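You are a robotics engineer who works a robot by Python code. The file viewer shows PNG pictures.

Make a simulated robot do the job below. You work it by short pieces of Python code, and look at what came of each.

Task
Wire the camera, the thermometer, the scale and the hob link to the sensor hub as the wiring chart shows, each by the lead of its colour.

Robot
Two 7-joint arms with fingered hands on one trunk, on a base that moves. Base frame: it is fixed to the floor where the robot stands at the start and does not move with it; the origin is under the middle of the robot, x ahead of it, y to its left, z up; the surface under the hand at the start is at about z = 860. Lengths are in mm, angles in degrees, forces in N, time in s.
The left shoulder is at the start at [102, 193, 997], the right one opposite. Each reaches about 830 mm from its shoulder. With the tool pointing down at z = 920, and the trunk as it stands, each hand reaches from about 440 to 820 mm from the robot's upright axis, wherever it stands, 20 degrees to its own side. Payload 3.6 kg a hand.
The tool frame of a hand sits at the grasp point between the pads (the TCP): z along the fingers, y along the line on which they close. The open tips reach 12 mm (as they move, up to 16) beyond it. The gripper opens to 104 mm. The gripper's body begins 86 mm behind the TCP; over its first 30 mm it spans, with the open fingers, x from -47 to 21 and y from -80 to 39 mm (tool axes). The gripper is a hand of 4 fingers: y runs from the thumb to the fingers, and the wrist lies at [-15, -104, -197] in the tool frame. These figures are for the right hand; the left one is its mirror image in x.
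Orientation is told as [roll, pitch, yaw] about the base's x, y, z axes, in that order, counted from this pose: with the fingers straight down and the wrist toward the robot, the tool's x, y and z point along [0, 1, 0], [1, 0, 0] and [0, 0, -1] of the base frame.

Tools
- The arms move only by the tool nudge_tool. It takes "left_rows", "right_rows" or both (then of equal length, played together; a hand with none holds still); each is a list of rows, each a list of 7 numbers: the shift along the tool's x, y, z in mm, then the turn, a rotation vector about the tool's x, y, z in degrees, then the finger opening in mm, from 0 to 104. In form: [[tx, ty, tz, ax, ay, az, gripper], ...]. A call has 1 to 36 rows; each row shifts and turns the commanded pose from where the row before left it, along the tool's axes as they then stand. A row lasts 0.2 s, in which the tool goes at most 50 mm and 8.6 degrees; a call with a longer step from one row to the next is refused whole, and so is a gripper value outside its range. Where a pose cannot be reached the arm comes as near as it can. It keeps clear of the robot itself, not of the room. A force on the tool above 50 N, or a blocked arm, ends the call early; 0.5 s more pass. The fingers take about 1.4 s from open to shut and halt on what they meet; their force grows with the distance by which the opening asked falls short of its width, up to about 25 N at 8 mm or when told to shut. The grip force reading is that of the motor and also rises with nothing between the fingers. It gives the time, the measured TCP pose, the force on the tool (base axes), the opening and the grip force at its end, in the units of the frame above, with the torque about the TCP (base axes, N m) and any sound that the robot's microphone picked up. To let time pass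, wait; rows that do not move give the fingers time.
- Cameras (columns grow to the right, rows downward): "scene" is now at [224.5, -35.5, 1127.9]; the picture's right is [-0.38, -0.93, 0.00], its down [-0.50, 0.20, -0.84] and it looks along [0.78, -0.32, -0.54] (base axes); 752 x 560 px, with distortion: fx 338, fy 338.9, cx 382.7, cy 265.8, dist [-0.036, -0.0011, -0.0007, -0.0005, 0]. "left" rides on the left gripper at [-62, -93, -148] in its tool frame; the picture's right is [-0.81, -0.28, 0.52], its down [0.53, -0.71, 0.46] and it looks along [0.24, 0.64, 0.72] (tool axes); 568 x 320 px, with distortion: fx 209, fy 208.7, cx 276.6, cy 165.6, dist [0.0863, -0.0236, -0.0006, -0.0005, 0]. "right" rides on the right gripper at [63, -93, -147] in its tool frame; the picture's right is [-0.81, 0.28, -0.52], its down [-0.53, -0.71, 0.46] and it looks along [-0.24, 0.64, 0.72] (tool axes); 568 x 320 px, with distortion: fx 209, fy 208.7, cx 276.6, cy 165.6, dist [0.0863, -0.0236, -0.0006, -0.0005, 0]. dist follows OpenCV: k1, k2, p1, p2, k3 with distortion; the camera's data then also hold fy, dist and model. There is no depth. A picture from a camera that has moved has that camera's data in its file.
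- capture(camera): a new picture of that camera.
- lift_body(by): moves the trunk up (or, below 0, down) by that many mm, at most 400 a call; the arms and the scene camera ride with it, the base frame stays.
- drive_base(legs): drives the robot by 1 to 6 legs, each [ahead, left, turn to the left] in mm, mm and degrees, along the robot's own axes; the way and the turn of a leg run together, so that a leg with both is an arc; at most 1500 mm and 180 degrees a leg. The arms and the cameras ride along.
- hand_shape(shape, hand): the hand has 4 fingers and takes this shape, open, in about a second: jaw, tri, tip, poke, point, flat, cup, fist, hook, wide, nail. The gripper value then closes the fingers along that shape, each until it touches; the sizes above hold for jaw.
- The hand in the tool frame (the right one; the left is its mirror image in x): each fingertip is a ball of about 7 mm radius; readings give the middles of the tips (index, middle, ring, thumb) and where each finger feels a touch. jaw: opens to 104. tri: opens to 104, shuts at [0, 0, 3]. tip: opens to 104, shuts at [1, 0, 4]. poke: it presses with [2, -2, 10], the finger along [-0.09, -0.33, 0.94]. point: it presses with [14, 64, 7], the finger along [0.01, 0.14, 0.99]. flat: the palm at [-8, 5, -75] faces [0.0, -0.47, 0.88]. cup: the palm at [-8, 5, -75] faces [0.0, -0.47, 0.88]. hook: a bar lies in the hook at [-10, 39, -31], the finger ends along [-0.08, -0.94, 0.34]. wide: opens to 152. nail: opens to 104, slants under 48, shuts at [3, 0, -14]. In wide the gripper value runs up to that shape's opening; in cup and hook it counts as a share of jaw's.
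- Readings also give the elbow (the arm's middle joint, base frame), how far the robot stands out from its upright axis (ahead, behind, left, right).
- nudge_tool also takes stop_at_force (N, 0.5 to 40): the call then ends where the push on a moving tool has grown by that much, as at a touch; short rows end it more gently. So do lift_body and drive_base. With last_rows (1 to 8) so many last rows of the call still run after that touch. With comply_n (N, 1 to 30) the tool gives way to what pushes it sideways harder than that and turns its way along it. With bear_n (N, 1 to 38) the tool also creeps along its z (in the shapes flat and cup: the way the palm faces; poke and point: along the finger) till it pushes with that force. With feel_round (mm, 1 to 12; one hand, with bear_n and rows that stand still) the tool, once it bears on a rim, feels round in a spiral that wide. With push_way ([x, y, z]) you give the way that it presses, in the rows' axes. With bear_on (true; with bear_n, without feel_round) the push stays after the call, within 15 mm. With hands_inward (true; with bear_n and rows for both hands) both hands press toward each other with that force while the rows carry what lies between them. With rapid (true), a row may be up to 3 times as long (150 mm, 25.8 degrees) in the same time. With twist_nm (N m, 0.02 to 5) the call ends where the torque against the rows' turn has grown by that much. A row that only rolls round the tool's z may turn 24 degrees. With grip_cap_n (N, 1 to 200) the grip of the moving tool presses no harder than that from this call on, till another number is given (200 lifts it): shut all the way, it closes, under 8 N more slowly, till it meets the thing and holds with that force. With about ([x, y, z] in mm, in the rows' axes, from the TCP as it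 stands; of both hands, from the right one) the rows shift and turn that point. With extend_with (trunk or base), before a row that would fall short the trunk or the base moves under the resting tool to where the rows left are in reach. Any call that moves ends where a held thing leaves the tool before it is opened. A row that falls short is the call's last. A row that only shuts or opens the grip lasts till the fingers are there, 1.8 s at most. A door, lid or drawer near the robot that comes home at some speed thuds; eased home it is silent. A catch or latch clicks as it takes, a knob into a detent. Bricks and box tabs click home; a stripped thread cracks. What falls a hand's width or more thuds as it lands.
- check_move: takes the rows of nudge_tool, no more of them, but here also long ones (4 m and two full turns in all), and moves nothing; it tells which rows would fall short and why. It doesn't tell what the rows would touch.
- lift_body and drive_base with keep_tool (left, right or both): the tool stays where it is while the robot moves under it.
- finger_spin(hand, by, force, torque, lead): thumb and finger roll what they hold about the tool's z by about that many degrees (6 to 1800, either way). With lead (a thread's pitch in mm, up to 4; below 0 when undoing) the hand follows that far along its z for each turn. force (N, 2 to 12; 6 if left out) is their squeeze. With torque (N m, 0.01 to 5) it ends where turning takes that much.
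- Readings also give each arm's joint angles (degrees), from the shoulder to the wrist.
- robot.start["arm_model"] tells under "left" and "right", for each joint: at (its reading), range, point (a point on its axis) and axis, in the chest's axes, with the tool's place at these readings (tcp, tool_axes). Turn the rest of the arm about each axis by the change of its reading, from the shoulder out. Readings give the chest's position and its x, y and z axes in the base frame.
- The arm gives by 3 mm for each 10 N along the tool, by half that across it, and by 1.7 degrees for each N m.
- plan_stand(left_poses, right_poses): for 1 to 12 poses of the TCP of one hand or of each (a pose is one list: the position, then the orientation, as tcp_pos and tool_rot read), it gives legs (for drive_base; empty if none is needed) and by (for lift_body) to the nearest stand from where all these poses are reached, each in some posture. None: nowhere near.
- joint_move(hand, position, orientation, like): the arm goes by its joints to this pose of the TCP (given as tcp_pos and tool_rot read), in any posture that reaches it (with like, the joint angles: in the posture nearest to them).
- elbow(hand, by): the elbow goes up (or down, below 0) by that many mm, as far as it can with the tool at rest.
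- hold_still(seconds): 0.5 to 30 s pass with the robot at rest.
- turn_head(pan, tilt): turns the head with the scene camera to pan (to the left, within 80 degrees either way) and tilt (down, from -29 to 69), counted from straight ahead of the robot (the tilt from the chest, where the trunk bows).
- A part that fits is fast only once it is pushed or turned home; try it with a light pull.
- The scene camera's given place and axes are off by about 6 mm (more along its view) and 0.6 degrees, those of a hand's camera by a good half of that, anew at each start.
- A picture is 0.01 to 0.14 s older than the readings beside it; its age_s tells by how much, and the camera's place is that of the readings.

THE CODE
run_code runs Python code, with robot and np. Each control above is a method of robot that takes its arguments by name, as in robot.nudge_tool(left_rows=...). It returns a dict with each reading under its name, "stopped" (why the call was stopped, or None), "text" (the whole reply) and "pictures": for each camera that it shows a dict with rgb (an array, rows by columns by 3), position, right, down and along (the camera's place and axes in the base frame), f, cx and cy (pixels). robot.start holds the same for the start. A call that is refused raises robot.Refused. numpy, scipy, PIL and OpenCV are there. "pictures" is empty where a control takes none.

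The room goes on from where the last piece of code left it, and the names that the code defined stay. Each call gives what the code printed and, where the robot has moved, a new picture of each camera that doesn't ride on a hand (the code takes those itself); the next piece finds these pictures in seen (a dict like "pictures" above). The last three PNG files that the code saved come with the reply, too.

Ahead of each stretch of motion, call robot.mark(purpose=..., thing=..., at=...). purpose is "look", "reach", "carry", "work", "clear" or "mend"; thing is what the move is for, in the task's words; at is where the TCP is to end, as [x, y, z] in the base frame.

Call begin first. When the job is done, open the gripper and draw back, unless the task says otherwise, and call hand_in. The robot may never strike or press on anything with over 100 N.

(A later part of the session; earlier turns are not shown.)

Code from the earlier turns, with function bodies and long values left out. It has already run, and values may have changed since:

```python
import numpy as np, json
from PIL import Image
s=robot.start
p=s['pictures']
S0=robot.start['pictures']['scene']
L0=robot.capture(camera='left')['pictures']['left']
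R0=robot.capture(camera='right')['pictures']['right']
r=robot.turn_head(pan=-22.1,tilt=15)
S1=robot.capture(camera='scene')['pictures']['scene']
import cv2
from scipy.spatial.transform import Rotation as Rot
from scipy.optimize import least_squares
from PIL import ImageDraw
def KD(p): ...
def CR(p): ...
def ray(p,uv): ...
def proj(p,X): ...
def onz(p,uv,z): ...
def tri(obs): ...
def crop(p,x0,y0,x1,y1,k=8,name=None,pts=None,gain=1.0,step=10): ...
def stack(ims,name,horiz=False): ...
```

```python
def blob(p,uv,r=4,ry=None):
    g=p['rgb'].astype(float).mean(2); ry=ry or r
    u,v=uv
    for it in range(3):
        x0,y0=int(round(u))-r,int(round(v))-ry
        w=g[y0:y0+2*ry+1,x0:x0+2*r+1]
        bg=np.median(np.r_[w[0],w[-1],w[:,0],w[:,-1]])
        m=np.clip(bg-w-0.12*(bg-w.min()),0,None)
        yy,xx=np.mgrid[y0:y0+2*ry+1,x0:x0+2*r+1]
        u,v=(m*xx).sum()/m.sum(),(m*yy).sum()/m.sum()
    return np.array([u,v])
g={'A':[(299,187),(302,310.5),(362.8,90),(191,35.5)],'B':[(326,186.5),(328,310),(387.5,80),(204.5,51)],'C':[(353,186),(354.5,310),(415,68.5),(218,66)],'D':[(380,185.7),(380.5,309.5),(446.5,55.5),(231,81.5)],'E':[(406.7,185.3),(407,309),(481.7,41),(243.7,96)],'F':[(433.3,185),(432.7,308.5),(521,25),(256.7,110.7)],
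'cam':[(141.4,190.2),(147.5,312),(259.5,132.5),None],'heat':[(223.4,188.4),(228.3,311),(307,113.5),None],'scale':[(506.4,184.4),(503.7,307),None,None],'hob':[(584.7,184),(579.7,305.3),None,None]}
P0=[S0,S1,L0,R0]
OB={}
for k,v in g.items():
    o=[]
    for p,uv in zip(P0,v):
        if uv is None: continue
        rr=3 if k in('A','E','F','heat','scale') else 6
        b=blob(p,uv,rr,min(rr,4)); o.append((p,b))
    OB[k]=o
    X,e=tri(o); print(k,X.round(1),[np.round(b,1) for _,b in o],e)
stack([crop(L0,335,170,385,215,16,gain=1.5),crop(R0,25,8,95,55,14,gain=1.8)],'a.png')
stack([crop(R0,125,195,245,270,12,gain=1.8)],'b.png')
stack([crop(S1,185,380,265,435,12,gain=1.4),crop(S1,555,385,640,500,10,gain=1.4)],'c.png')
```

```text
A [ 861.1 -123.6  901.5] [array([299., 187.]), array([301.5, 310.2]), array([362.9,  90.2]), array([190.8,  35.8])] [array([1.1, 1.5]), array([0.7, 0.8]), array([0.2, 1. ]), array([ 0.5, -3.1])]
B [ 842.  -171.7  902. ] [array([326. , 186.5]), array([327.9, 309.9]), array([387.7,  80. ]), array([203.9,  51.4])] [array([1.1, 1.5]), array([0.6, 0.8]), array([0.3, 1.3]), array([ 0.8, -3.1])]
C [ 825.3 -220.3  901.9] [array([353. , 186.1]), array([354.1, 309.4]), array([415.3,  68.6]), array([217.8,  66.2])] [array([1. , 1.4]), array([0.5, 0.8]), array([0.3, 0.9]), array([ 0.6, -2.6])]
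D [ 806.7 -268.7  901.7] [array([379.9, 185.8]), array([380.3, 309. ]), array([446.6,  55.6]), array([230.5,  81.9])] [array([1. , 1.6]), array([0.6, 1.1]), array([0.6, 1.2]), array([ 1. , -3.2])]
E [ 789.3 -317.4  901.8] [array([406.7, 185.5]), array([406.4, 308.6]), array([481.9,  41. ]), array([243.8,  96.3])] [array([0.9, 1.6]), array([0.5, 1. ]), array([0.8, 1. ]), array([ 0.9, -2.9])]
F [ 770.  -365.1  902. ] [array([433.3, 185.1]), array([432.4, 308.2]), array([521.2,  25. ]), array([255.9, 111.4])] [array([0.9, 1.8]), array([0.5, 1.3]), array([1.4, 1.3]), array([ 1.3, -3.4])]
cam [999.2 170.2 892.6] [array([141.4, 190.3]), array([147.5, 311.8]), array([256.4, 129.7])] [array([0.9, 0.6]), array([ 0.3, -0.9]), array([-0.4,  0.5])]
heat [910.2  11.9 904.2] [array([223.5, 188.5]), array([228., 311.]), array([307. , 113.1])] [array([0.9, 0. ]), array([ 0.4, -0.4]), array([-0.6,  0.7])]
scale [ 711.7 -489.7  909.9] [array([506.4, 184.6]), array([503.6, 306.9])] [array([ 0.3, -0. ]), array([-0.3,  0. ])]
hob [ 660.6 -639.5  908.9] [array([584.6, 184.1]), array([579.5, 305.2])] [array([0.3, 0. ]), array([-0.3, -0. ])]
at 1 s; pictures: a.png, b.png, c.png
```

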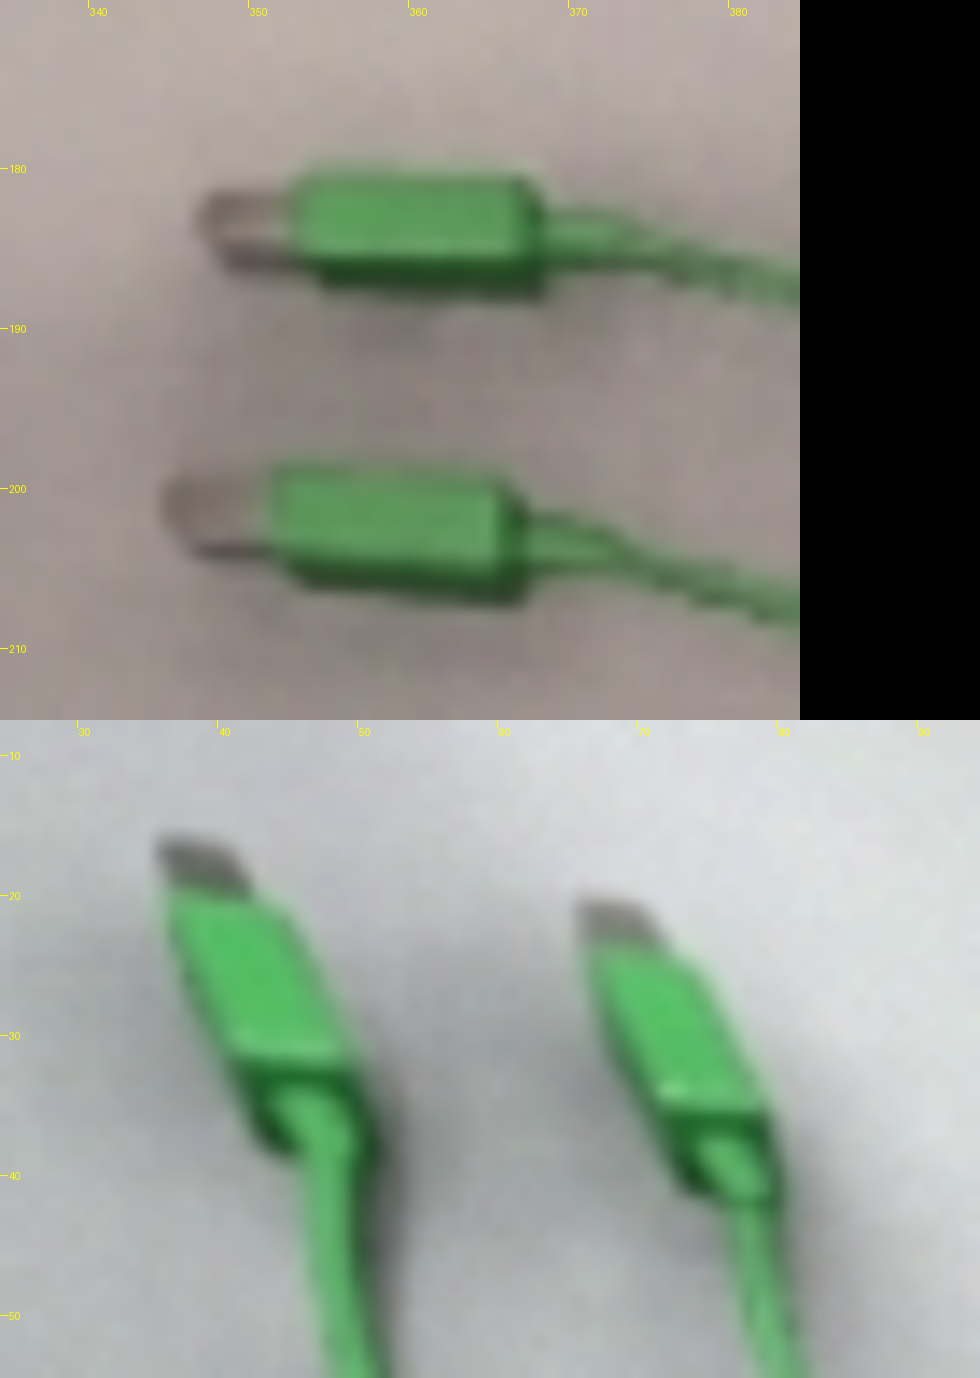

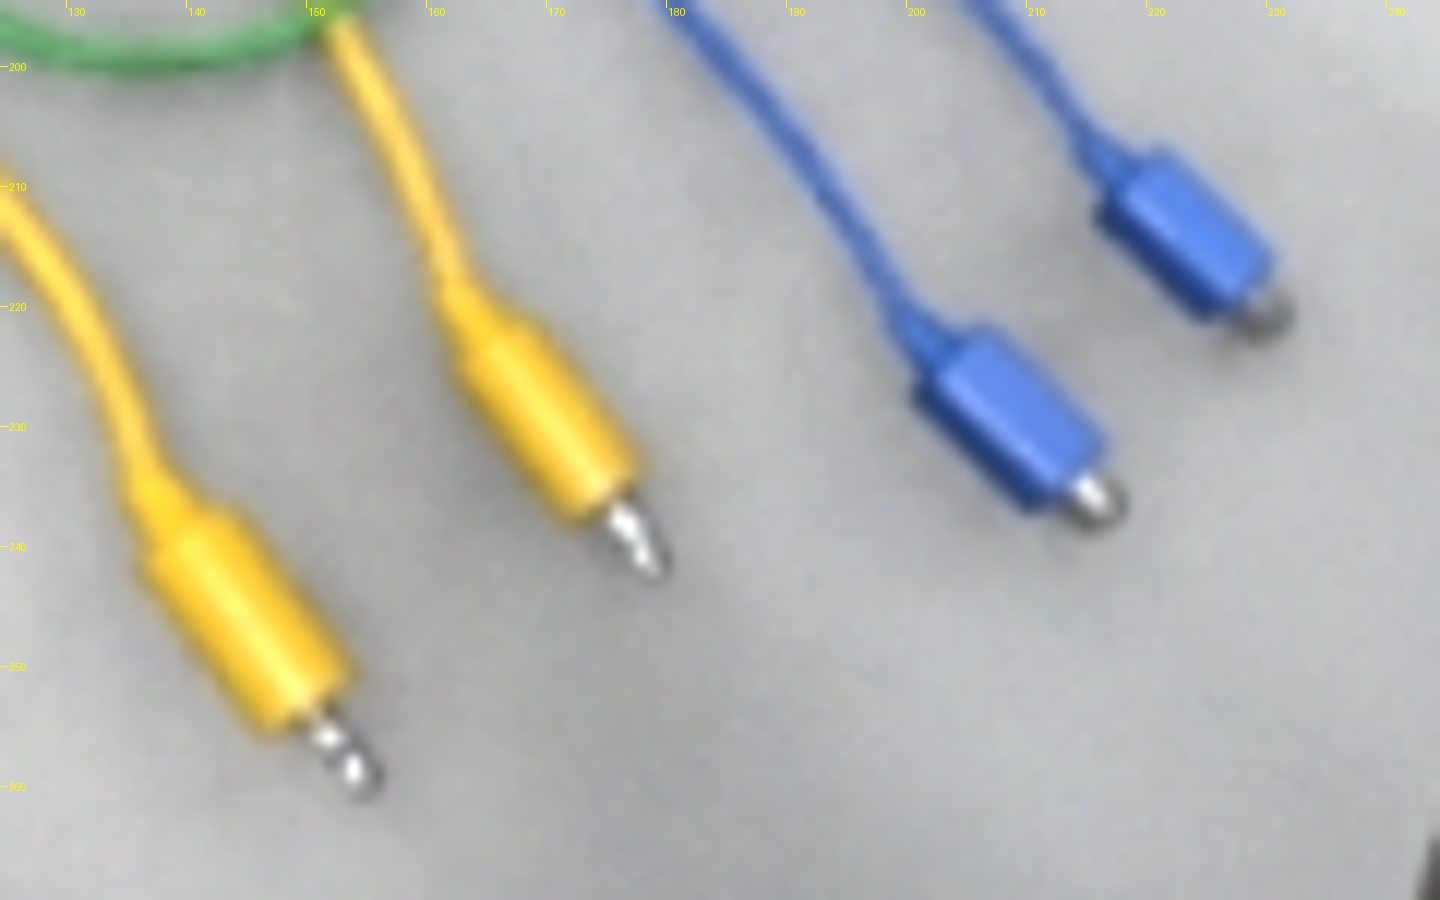

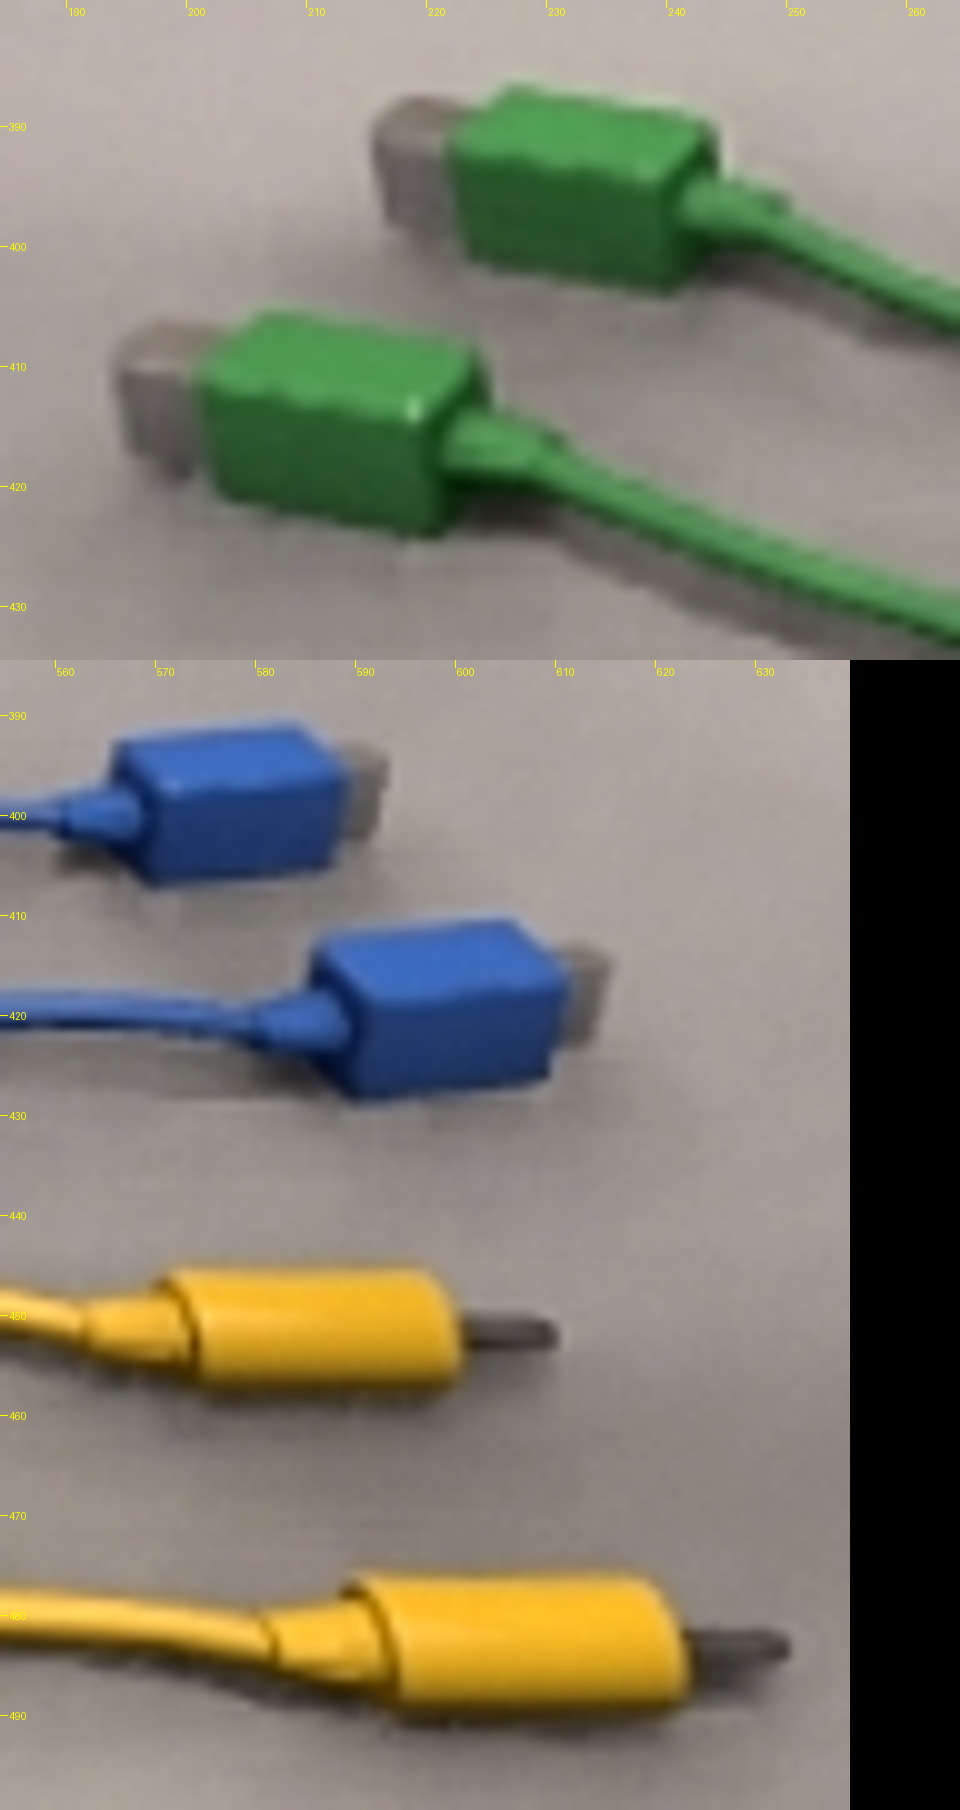

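```python
for p,c in((S0,'scene'),(S1,'scene'),(L0,'left'),(R0,'right')): p['cam']=c
OB['cam'][2]=(L0,blob(L0,(259.5,132.5),3,2)); print(OB['cam'][2][1])
OB['y1tip']=[(S0,(593.3,311.3)),(S1,(610.2,452)),(R0,(179.5,242.5))]
OB['y2tip']=[(S0,(611,336)),(S1,(633.5,483.2)),(R0,(155.3,260.5))]
OB['r1tip']=[(S0,(435.3,203.9)),(L0,(524.7,47.5)),(R0,(246.3,120.5))]
OB['r2tip']=[(S0,(440.2,212.8)),(L0,(540.8,59)),(R0,(238,126.3))]
OB['hubTL']=[(S0,(281.3,168)),(L0,(346.7,83)),(R0,(186.7,12.3))]
OB['hubTR']=[(S0,(449.9,165.8)),(R0,(270.3,109.7))]
OB['hubBL']=[(S0,(286.4,202.7)),(L0,(355,103.3)),(R0,(182,38.5))]
OB['hubBR']=[(S0,(445.8,200.7)),(L0,(536.5,33)),(R0,(259,124.7))]
OB['hubTLb']=[(S0,(292,152)),(L0,(340.8,56)),(R0,(217.8,13))]
OB['g1c']=[(S0,(243.2,262)),(S1,(238.5,393.7)),(L0,(366.3,185.3)),(R0,(71.8,34))]
OB['g2c']=[(S0,(226,279)),(S1,(219,413.7)),(L0,(365.2,204)),(R0,(42.3,31))]
CAL={c:np.zeros(6) for c in('scene','left','right')}
def cor(p,cal=None):
    e=(cal or CAL)[p['cam']]; R=CR(p); u,_,vt=np.linalg.svd(R); R=u@vt
    q=dict(p); q['position']=np.array(p['position'],float)+R@e[:3]; R2=R@Rot.from_rotvec(np.radians(e[3:])).as_matrix()
    q['right'],q['down'],q['along']=R2.T; return q
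SOCK=['cam','heat','A','B','C','D','E','F','scale','hob']
PT={}
def fproj(p,X):
    c=(X-p['position'])@CR(p); x,y=c[0]/c[2],c[1]/c[2]; r2=x*x+y*y; k1,k2,p1,p2,k3=p['dist']; s=1+k1*r2+k2*r2*r2
    return np.array([p['f']*(x*s+2*p1*x*y+p2*(r2+2*x*x))+p['cx'],p['fy']*(y*s+p1*(r2+2*y*y)+2*p2*x*y)+p['cy']])
def BA(verbose=True):
    global CAL,PT
    names=list(OB); cams=['scene','left','right']
    x0=np.r_[np.concatenate([CAL[c] for c in cams]),np.concatenate([PT[n] if n in PT else tri([(cor(p),np.array(uv)) for p,uv in OB[n]])[0] for n in names])]
    def res(x,det=False):
        cal={c:x[6*i:6*i+6] for i,c in enumerate(cams)}; P={n:x[18+3*i:21+3*i] for i,n in enumerate(names)}
        r=[cal['scene']/[3.5,3.5,6,.4,.4,.4],cal['left']/[2,2,3.5,.25,.25,.25],cal['right']/[2,2,3.5,.25,.25,.25]]
        cache={};D={}
        for n in names:
            sg=0.2 if n in SOCK else 0.6
            for p,uv in OB[n]:
                if id(p) not in cache: cache[id(p)]=cor(p,cal)
                e=fproj(cache[id(p)],P[n])-uv; r.append(e/sg); D.setdefault(n,[]).append(e)
        zs=np.array([P[n][2] for n in SOCK]); r.append((zs-zs.mean())/0.2)
        h=np.array([P[n] for n in 'ABCDEF']); r.append((np.diff(h,2,axis=0)/0.1).ravel())
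        if det: return cal,P,D
        return np.concatenate(r)
    s=least_squares(res,x0,loss='soft_l1',f_scale=2.0); CAL,PT,D=res(s.x,True)
    if verbose:
        for c in cams: print(c,CAL[c].round(2))
        for n in names: print(n,PT[n].round(1),'rms',np.sqrt(np.mean(np.square(D[n]))).round(2),len(D[n]))
    return s
s=BA()
d=PT['A']-PT['F']; TH=np.degrees(np.arctan2(d[1],d[0]))-90; print(TH)
RT=Rot.from_euler('z',TH,degrees=True).as_matrix()
for n in PT: print(n,(RT.T@PT[n]).round(1))
```

```text
[259.47270567 132.05327211]
scene [ 0.71  1.99  3.63 -0.29  0.19  0.22]
left [ 1.16  1.39 -0.12 -0.11  0.03  0.15]
right [ 1.45 -2.89  1.28  0.16  0.28 -0.1 ]
A [ 863.5 -125.9  897.3] rms 0.07 4
B [ 845.4 -174.4  897.3] rms 0.12 4
C [ 827.3 -222.9  897.3] rms 0.19 4
D [ 809.1 -271.4  897.3] rms 0.11 4
E [ 791.  -319.9  897.3] rms 0.08 4
F [ 772.8 -368.4  897.3] rms 0.23 4
cam [969.7 158.7 897.3] rms 0.03 3
heat [914.    9.4 897.3] rms 0.05 3
scale [ 722.2 -503.5  897.3] rms 0.02 2
hob [ 666.8 -653.2  897.3] rms 0.02 2
y1tip [ 406.2 -377.7  866.3] rms 0.13 3
y2tip [ 369.9 -361.3  866.1] rms 0.09 3
r1tip [ 748.8 -360.3  868.7] rms 0.33 3
r2tip [ 711.8 -350.7  868.3] rms 0.17 3
hubTL [ 875.2 -100.1  935. ] rms 0.36 3
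hubTR [ 764.1 -395.7  934.5] rms 0.06 2
hubBL [ 874.4 -100.7  865.3] rms 0.49 3
hubBR [ 766.  -395.7  863.9] rms 0.52 3
hubTLb [ 973.6 -136.5  936.2] rms 0.27 3
g1c [657.   -7.7 877.4] rms 0.21 4
g2c [625.6  15.  876. ] rms 0.08 4
-20.508103891973846
A [852.9 184.7 897.3]
B [852.9 132.9 897.3]
C [852.9  81.1 897.3]
D [852.9  29.3 897.3]
E [852.9 -22.5 897.3]
F [852.9 -74.3 897.3]
cam [852.6 488.4 897.3]
heat [852.8 329.  897.3]
scale [ 852.8 -218.6  897.3]
hob [ 853.4 -378.2  897.3]
y1tip [ 512.7 -211.5  866.3]
y2tip [ 473.1 -208.8  866.1]
r1tip [827.5 -75.1 868.7]
r2tip [789.6 -79.1 868.3]
hubTL [854.8 212.9 935. ]
hubTR [ 854.3 -103.   934.5]
hubBL [854.3 212.1 865.3]
hubBR [ 856.1 -102.3  863.9]
hubTLb [959.7 213.2 936.2]
g1c [618.  223.  877.4]
g2c [580.7 233.2 876. ]
at 1 s; pictures: none, as the robot has not moved
```

```python
def B(v): return RT@np.array(v,float)      # table -> base
def T(v): return RT.T@np.array(v,float)
def ortho(p,z,x0,x1,y0,y1,k=2,gain=1.3,grid=50):
    q=cor(p); xs=np.arange(x1,x0,-1/k); ys=np.arange(y1,y0,-1/k)
    Y,X=np.meshgrid(ys,xs); Pw=np.stack([X,Y,np.full_like(X,z)],-1).reshape(-1,3)@RT.T
    c=(Pw-q['position'])@CR(q); x,y=c[:,0]/c[:,2],c[:,1]/c[:,2]; r2=x*x+y*y; k1,k2,p1,p2,k3=q['dist']; s_=1+k1*r2+k2*r2*r2
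    u=q['f']*(x*s_+2*p1*x*y+p2*(r2+2*x*x))+q['cx']; v=q['fy']*(y*s_+p1*(r2+2*y*y)+2*p2*x*y)+q['cy']
    bad=(c[:,2]<=0)|(r2>2.6); u[bad]=-10
    im=cv2.remap(p['rgb'],u.reshape(X.shape).astype(np.float32),v.reshape(X.shape).astype(np.float32),cv2.INTER_CUBIC)
    im=Image.fromarray(np.clip(im*float(gain),0,255).astype(np.uint8)); d=ImageDraw.Draw(im)
    for x in range(int(np.ceil(x0/grid))*grid,int(x1),grid):
        d.line([0,(x1-x)*k,8,(x1-x)*k],fill=(255,255,0)); d.text((10,(x1-x)*k-5),str(x),fill=(255,255,0))
        for y in range(int(np.ceil(y0/grid))*grid,int(y1),grid): d.ellipse([(y1-y)*k-1,(x1-x)*k-1,(y1-y)*k+1,(x1-x)*k+1],fill=(0,255,255))
    for y in range(int(np.ceil(y0/grid))*grid,int(y1),grid):
        d.line([(y1-y)*k,0,(y1-y)*k,8],fill=(255,255,0)); d.text(((y1-y)*k+2,9),str(y),fill=(255,255,0))
    return im
ortho(S0,863,360,900,-450,550,1.5).save('a.png')
stack([ortho(R0,868,450,640,-260,-140,6,1.7,10),ortho(S0,868,450,640,-260,-140,6,1.4,10)],'b.png',True)
ortho(L0,868,560,650,190,290,8,1.4,10).save('c.png')
```

```text
at 1 s; pictures: a.png, b.png, c.png
```

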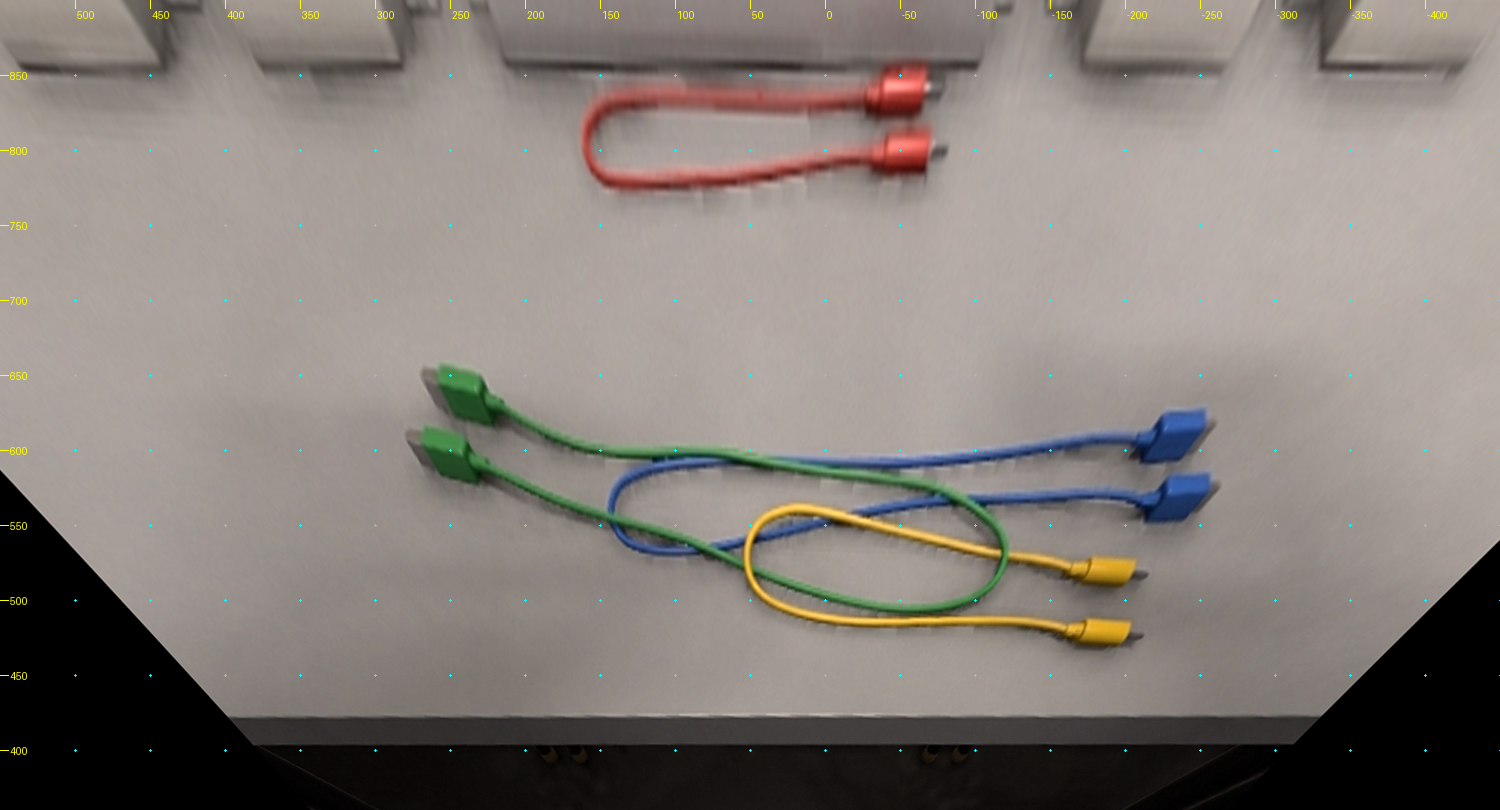

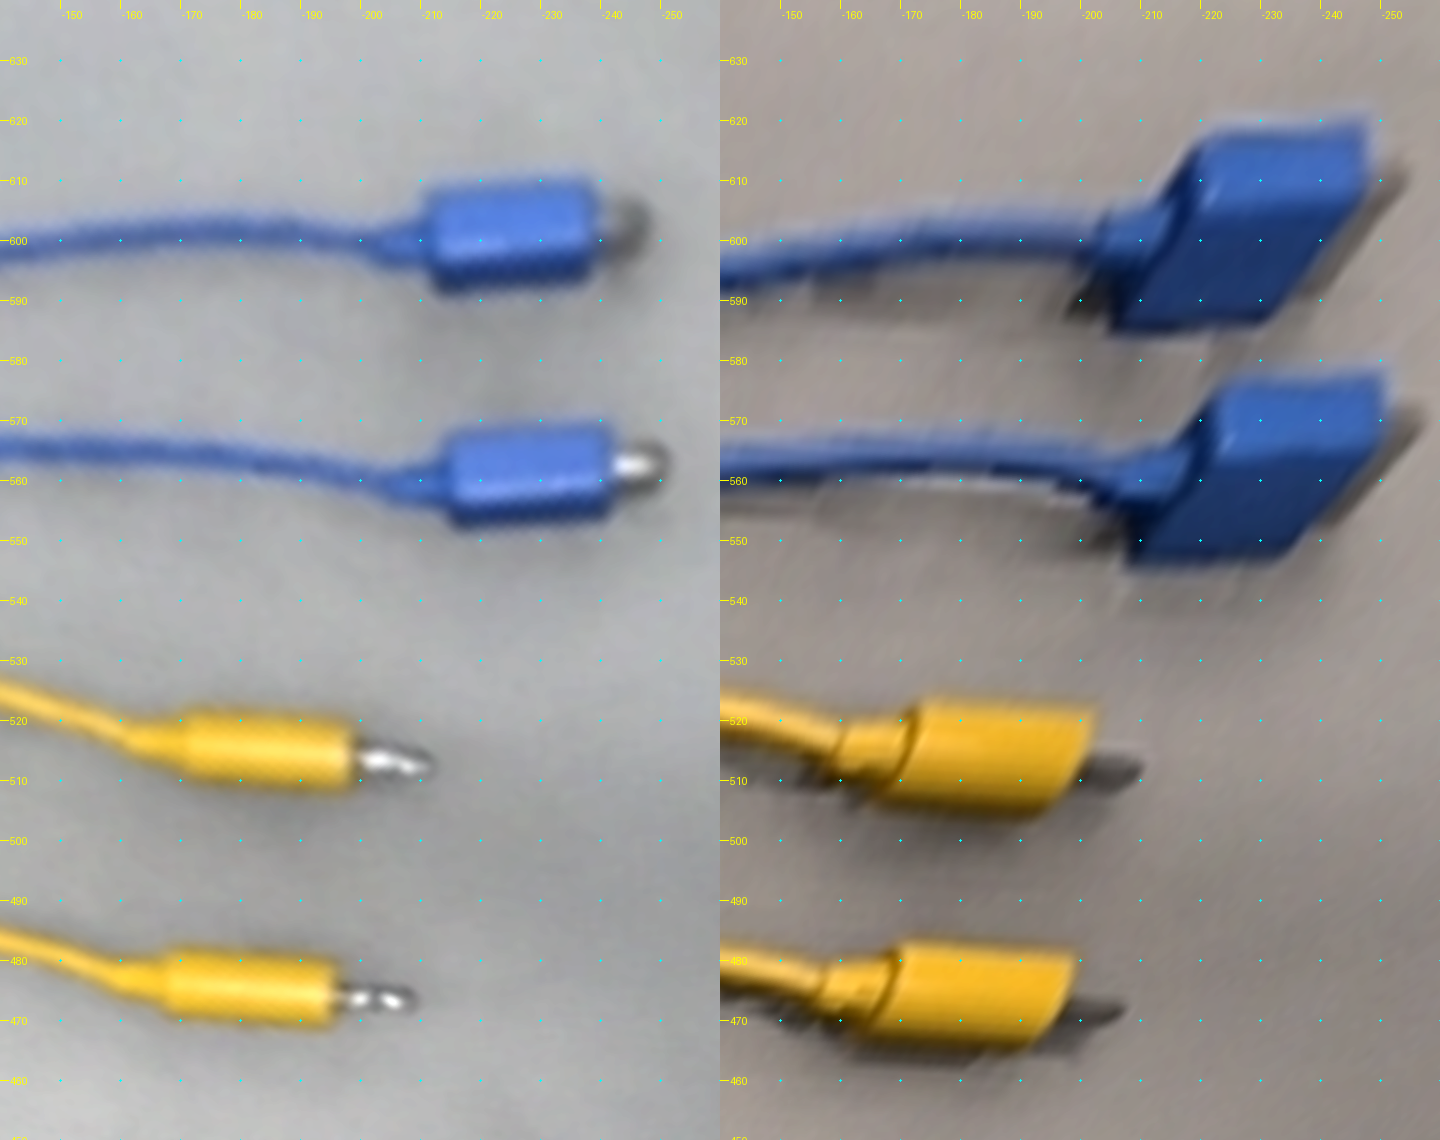

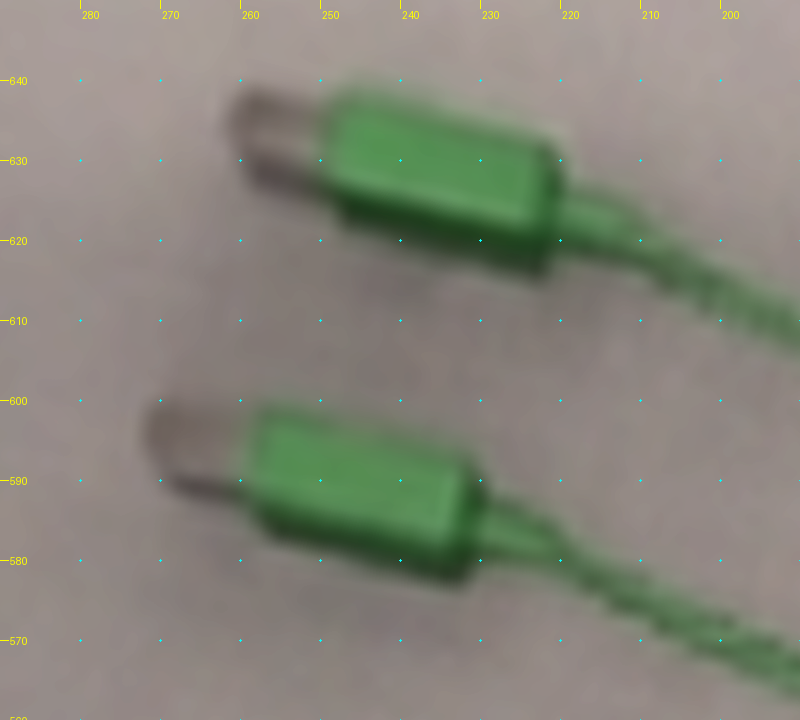

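```python
AM=robot.start['arm_model']
R00=np.array([[0,1,0],[1,0,0],[0,0,-1.]]).T
def rpy2R(r): return Rot.from_euler('xyz',r,degrees=True).as_matrix()@R00
def R2rpy(R): return Rot.from_matrix(R@R00.T).as_euler('xyz',degrees=True)
def rv(v): return Rot.from_rotvec(np.radians(v)).as_matrix()
def lg(R): return np.degrees(Rot.from_matrix(R).as_rotvec())
def rod(a,th):
    K=np.array([[0,-a[2],a[1]],[a[2],0,-a[0]],[-a[1],a[0],0]]); return np.eye(3)+np.sin(th)*K+(1-np.cos(th))*K@K
_A={h:dict(at=np.array(m['at']),pt=np.array(m['point']),ax=np.array(m['axis'])/np.linalg.norm(m['axis'],axis=1)[:,None],tcp=np.array(m['tcp']),R=Rot.from_matrix(np.array(m['tool_axes']).T).as_matrix(),rg=np.array(m['range'])) for h,m in AM.items()}
def fk(h,q,full=False):
    m=_A[h]; R=np.eye(3); t=np.zeros(3); pts=[];axs=[]
    for i in range(7):
        pts.append(R@m['pt'][i]+t); axs.append(R@m['ax'][i])
        Ri=rod(m['ax'][i],np.radians(q[i]-m['at'][i])); t=R@(m['pt'][i]-Ri@m['pt'][i])+t; R=R@Ri
    if full: return R@m['tcp']+t,R@m['R'],np.array(pts),np.array(axs)
    return R@m['tcp']+t,R@m['R']
CH0=np.array([89,0.5,1009.5]); CR0=np.array(robot.start['chest axes']).T
def chest(xT,yT,head,dz=0):
    Rz=rv([0,0,head]); return B([xT,yT,0])+Rz@(CH0+[0,0,dz]),Rz@CR0
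def ik(h,p,R,ch,q0,it=80,mg=4,cen=0.03):
    cp,cR=ch; pl=cR.T@(p-cp); Rl=cR.T@R; q=np.array(q0,float); rg=_A[h]['rg']; mid=rg.mean(1); hw=(rg[:,1]-rg[:,0])/2
    for k in range(it):
        x,Rx,pts,axs=fk(h,q,True); e=np.r_[(pl-x)/200,np.radians(lg(Rl@Rx.T))]
        J=np.vstack([np.cross(axs,x-pts).T/200,axs.T]); 
        n=np.linalg.norm(e); e2=e*min(1,0.3/max(n,1e-9))
        act=np.ones(7)
        for _ in range(2):
            Ja=J*act; Jp=Ja.T@np.linalg.inv(Ja@Ja.T+1e-3*np.eye(6)); g=-((q-mid)/hw)**5*cen*10*act*(k<it-10)
            dq=np.degrees(Jp@e2+(np.eye(7)-Jp@Ja)@np.clip(g,-.1,.1))
            act=np.where(((q+dq>rg[:,1]-mg)|(q+dq<rg[:,0]+mg)),0,act)
        q=np.clip(q+dq,rg[:,0]+mg,rg[:,1]-mg)
    x,Rx,pts,_=fk(h,q,True)
    return q,np.linalg.norm(pl-x),np.linalg.norm(lg(Rl@Rx.T)),pts@cR.T+cp
def ikbest(h,p,R,ch,n=12,seed=0):
    rng=np.random.default_rng(seed); rg=_A[h]['rg']; out=[]
    for i in range(n):
        q0=_A[h]['at'] if i==0 else rng.uniform(rg[:,0]*.8+rg[:,1]*.2,rg[:,0]*.2+rg[:,1]*.8)
        q,ep,er,pts=ik(h,p,R,ch,q0)
        if ep<1 and er<.5: out.append((np.min(np.minimum(q-rg[:,0],rg[:,1]-q)),q,pts))
    out.sort(key=lambda a:-a[0]); return out
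def grasp(h,yaw,t=0,roll=0):
    """tool axes in base frame. yaw: direction of plug tip in table frame; t: tilt of z toward the tip; roll: + = fingers side down"""
    sg=1 if h=='right' else -1
    a=np.array([np.cos(np.radians(yaw)),np.sin(np.radians(yaw)),0]); z=np.array([0,0,-1.]); x=sg*a; y=np.cross(z,x)
    R=np.array([x,y,z]).T
    return RT@R@rv([roll,0,0])@rv([0,sg*t,0])
np.set_printoptions(suppress=True,linewidth=160,precision=2)
print(RT.T@grasp('left',0,0,90)); print(RT.T@grasp('left',-90,30,0))
def show(h,pT,R,ch,tag=''):
    o=ikbest(h,B(pT),R,ch)
    print(tag,h,pT,[(round(m),q.round().astype(int).tolist(),'elb z',int(pts[3][2])) for m,q,pts in o[:1]],len(o))
for st in [(0,0,0),(100,0,TH)]:
    ch=chest(*st); print(st)
    for t in (0,45):
        show('left',[602,-225,873],grasp('left',-87,t),ch,f'pick blue t{t}')
        show('left',[835,81,897],grasp('left',0,t,80),ch,f'C t{t}')
        show('left',[835,488,897],grasp('left',0,t,80),ch,f'cam t{t}')
        show('right',[628,235,873],grasp('right',76,t),ch,f'pick green t{t}')
        show('right',[835,29,897],grasp('right',0,t,80),ch,f'D t{t}')
        show('right',[835,-378,897],grasp('right',0,t,80),ch,f'hob t{t}')
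        show('left',[835,185,897],grasp('left',0,t,0),ch,f'A t{t}')
        show('left',[835,329,897],grasp('left',0,t,0),ch,f'heat t{t}')
        show('left',[835,-22,897],grasp('left',0,t,0),ch,f'E t{t}')
        show('left',[835,-218,897],grasp('left',0,t,0),ch,f'scale t{t}')
```

```text
[[-1.  0. -0.]
 [-0.  0. -1.]
 [ 0. -1. -0.]]
[[-0.    1.    0.  ]
 [ 0.87  0.   -0.5 ]
 [-0.5   0.   -0.87]]
(0, 0, 0)
pick blue t0 left [602, -225, 873] [] 0
C t0 left [835, 81, 897] [] 0
cam t0 left [835, 488, 897] [] 0
pick green t0 right [628, 235, 873] [(24, [143, 5, -100, 67, -110, 91, -85], 'elb z', 1072)] 2
D t0 right [835, 29, 897] [] 0
hob t0 right [835, -378, 897] [] 0
A t0 left [835, 185, 897] [] 0
heat t0 left [835, 329, 897] [] 0
E t0 left [835, -22, 897] [] 0
scale t0 left [835, -218, 897] [] 0
pick blue t45 left [602, -225, 873] [] 0
C t45 left [835, 81, 897] [] 0
cam t45 left [835, 488, 897] [] 0
pick green t45 right [628, 235, 873] [(27, [92, 16, -41, 104, 16, -88, 97], 'elb z', 833)] 6
D t45 right [835, 29, 897] [(52, [118, 45, -66, 70, -106, 56, -5], 'elb z', 965)] 8
hob t45 right [835, -378, 897] [] 0
A t45 left [835, 185, 897] [] 0
heat t45 left [835, 329, 897] [] 0
E t45 left [835, -22, 897] [] 0
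scale t45 left [835, -218, 897] [] 0
(100, 0, np.float64(-20.508103891973846))
pick blue t0 left [602, -225, 873] [(6, [139, -17, -87, 76, 63, -96, 94], 'elb z', 1053)] 5
C t0 left [835, 81, 897] [] 0
cam t0 left [835, 488, 897] [] 0
pick green t0 right [628, 235, 873] [] 0
D t0 right [835, 29, 897] [] 0
hob t0 right [835, -378, 897] [] 0
A t0 left [835, 185, 897] [] 0
heat t0 left [835, 329, 897] [] 0
E t0 left [835, -22, 897] [] 0
scale t0 left [835, -218, 897] [] 0
pick blue t45 left [602, -225, 873] [(27, [106, 4, -69, 109, 29, -80, 110], 'elb z', 889)] 7
C t45 left [835, 81, 897] [(53, [117, 38, -69, 85, -105, 58, -3], 'elb z', 959)] 7
cam t45 left [835, 488, 897] [] 0
pick green t45 right [628, 235, 873] [(22, [132, 2, -93, 103, -142, 73, -39], 'elb z', 1017)] 6
D t45 right [835, 29, 897] [(47, [123, 25, -77, 81, -111, 56, 10], 'elb z', 975)] 7
hob t45 right [835, -378, 897] [(46, [117, 55, -60, 53, -75, 69, -57], 'elb z', 971)] 12
A t45 left [835, 185, 897] [(22, [143, 24, -108, 81, -129, 93, -17], 'elb z', 1064)] 6
heat t45 left [835, 329, 897] [(24, [136, 44, -97, 85, -140, 87, -32], 'elb z', 1028)] 9
E t45 left [835, -22, 897] [(4, [114, -19, -47, 45, -15, -106, 135], 'elb z', 946)] 4
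scale t45 left [835, -218, 897] [] 0
at 1 s; pictures: none, as the robot has not moved
```

```python
import time
im=(255*(S0['rgb']/255.)**0.45).astype(np.uint8); Image.fromarray(im).resize((1128,840)).save('a.png')
QP=np.array([125,25,-85,85,-115,75,-30.])
def qual(h,pT,R,ch,q0=QP):
    q,ep,er,pts=ik(h,B(pT),R,ch,q0,it=60)
    rg=_A[h]['rg']
    if ep>1 or er>.5: return None
    return q,np.min(np.minimum(q-rg[:,0],rg[:,1]-q)),pts[3][2]
t0=time.time()
for tag,x,R in [('pick t15',600,grasp('left',-88,15)),('pick t0',500,grasp('left',-93,0)),('pickfar t0',790,grasp('left',-90,0)),('ins t15 r75',836,grasp('left',0,15,75)),('ins t5 r30',836,grasp('left',0,5,30)),('ins t35 r0',836,grasp('left',0,35,0))]:
    print(tag)
    z=873 if 'pick' in tag else 897
    print('   y:',' '.join(f'{y:9d}' for y in range(-300,301,100)))
    for d in (50,120,190,250):
        row=[]
        for y in range(-300,301,100):
            o=qual('left',[x,y,z],R,chest(d,0,TH))
            row.append('    -    ' if o is None else f'{o[1]:3.0f}/{o[2]:5.0f}')
        print(f'{d:5d}',' '.join(row))
print(time.time()-t0)
```

```text
pick t15
   y:      -300      -200      -100         0       100       200       300
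   50     -      20/ 1058  33/ 1047  28/ 1025  23/ 1002  24/  989  32/  988
  120     -      20/ 1072  26/ 1062  14/ 1036   8/ 1003   9/  989  18/ 1006
  190     -      17/ 1091  15/ 1085     -         -         -       5/ 1041
  250     -      13/ 1118   7/ 1110     -         -         -         -    
pick t0
   y:      -300      -200      -100         0       100       200       300
   50     -      12/ 1097  23/ 1098  14/ 1076   4/ 1040     -       9/ 1005
  120     -       9/ 1126  18/ 1122     -         -         -         -    
  190     -         -      10/ 1162     -         -         -         -    
  250     -         -       4/ 1183     -         -         -         -    
pickfar t0
   y:      -300      -200      -100         0       100       200       300
   50     -         -       4/ 1036  30/ 1045  34/ 1040  27/ 1029  12/ 1019
  120     -         -      22/ 1055  32/ 1050  34/ 1037  36/ 1023  24/ 1010
  190     -       8/ 1063  28/ 1067  31/ 1055  33/ 1034  35/ 1014  31/ 1001
  250     -      11/ 1076  27/ 1078  27/ 1063  23/ 1036  21/ 1009  26/  996
ins t15 r75
   y:      -300      -200      -100         0       100       200       300
   50     -         -         -         -         -         -         -    
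  120     -      11/ 1013  32/  995  43/  987  39/  988  33/  996     -    
  190   5/ 1010  27/  994  43/  980  46/  973  42/  974  37/  980  29/  991
  250  14/ 1006  33/  988  47/  974  41/  968  42/  968  40/  975  32/  983
ins t5 r30
   y:      -300      -200      -100         0       100       200       300
   50     -         -         -         -         -         -         -    
  120     -         -         -         -      15/ 1061  16/ 1060  12/ 1060
  190     -         -       8/ 1064  14/ 1070  13/ 1064  12/ 1054  12/ 1046
  250     -         -      13/ 1077  13/ 1074  11/ 1060   9/ 1044   8/ 1031
ins t35 r0
   y:      -300      -200      -100         0       100       200       300
   50     -         -         -         -      19/ 1043  28/ 1054  31/ 1048
  120     -         -         -      14/ 1059  15/ 1072  17/ 1066  22/ 1051
  190     -         -         -       5/ 1077   5/ 1078   7/ 1061  12/ 1039
  250     -         -       4/ 1094   4/ 1111   5/ 1109   4/ 1083   4/ 1028
5.405016183853149
at 1 s; pictures: a.png
```

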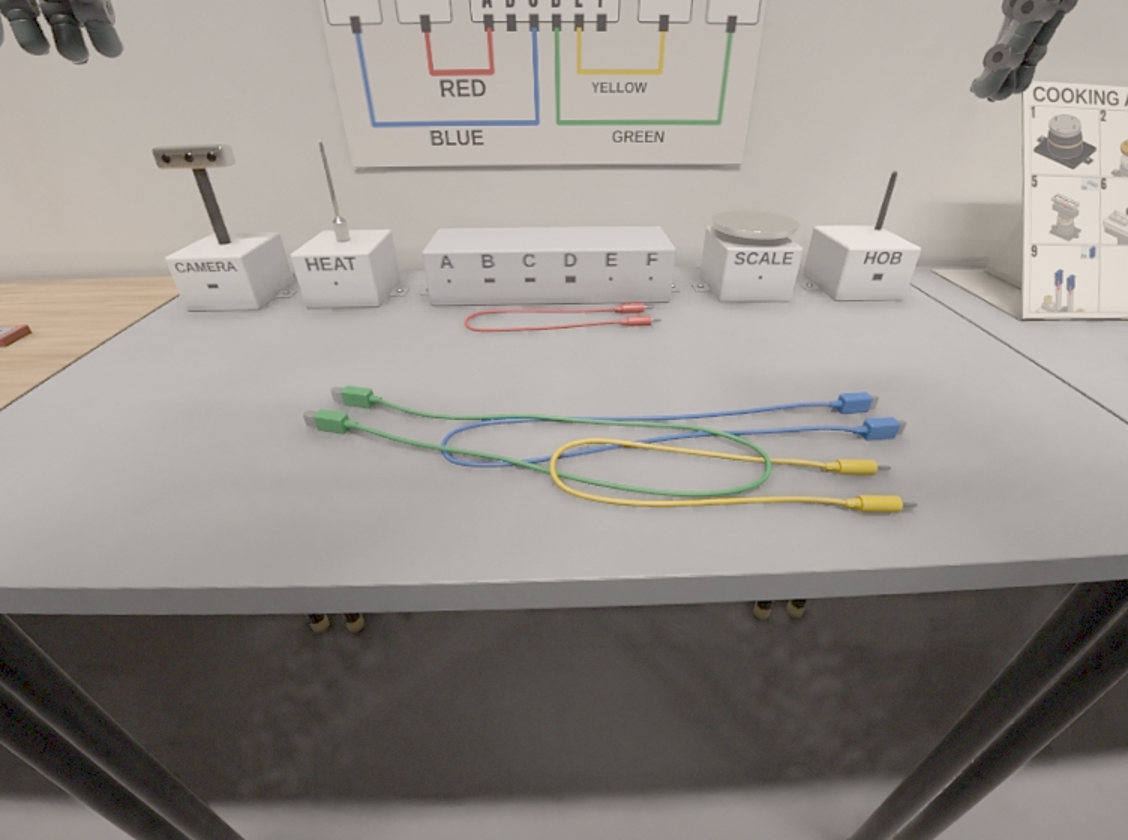

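```python
for uv in [(213,419),(236,419),(508,410),(531,409)]: print('foot',T(onz(cor(S0),uv,0)).round())
for uv in [(0,430),(0,480),(140,555),(95,555),(745,400),(745,450),(590,555),(630,555)]:
    o,d=ray(cor(S0),uv);o=T(o);d=T(d);print(uv,[(o+d*(x-o[0])/d[0]).round() for x in (470,520)])
print('stand',[T(onz(cor(S0),uv,861)).round() for uv in [(683,212),(621,180),(750,212)]])
print('table corners',[T(onz(cor(S0),uv,861)).round() for uv in [(0,272),(118,196),(750,282),(607,189)]])
print('wall',T(tri([(cor(S0),np.array((236,113))),(cor(L0),np.array((287,45)))])[0]))
print('camhead',T(tri([(cor(S0),np.array((126,104.5))),(cor(L0),np.array((228.5,87.5)))])[0]),'probe',T(tri([(cor(S0),np.array((214,94))),(cor(L0),np.array((278.5,51.5)))])[0]))
crop(S1,600,50,752,230,7,'a.png',gain=3)
crop(S1,0,0,140,220,6,'b.png',gain=3)
crop(R0,220,100,420,310,6,'c.png',gain=2.5)
```

```text
foot [951. 638.   0.]
foot [950. 554.   0.]
foot [ 953. -443.    0.]
foot [ 953. -531.    0.]
(0, 430) [array([470., 538., 719.]), array([520., 638., 636.])]
(0, 480) [array([470., 633., 579.]), array([520., 753., 468.])]
(140, 555) [array([470., 541., 260.]), array([520., 642.,  84.])]
(95, 555) [array([470., 642., 253.]), array([520., 764.,  75.])]
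(745, 400) [array([ 470., -454.,  735.]), array([ 520., -556.,  656.])]
(745, 450) [array([ 470., -549.,  595.]), array([ 520., -670.,  487.])]
(590, 555) [array([ 470., -449.,  144.]), array([ 520., -550.,  -56.])]
(630, 555) [array([ 470., -564.,  112.]), array([ 520., -688.,  -94.])]
stand [array([ 798., -563.,  861.]), array([ 982., -553.,  861.]), array([ 797., -712.,  861.])]
table corners [array([630., 591., 861.]), array([922., 593., 861.]), array([ 568., -476.,  861.]), array([ 922., -481.,  861.])]
wall [1005.16  330.58 1008.06]
camhead [ 897.93  488.74 1043.52] probe [ 904.08  326.41 1055.72]
at 1 s; pictures: a.png, b.png, c.png
```

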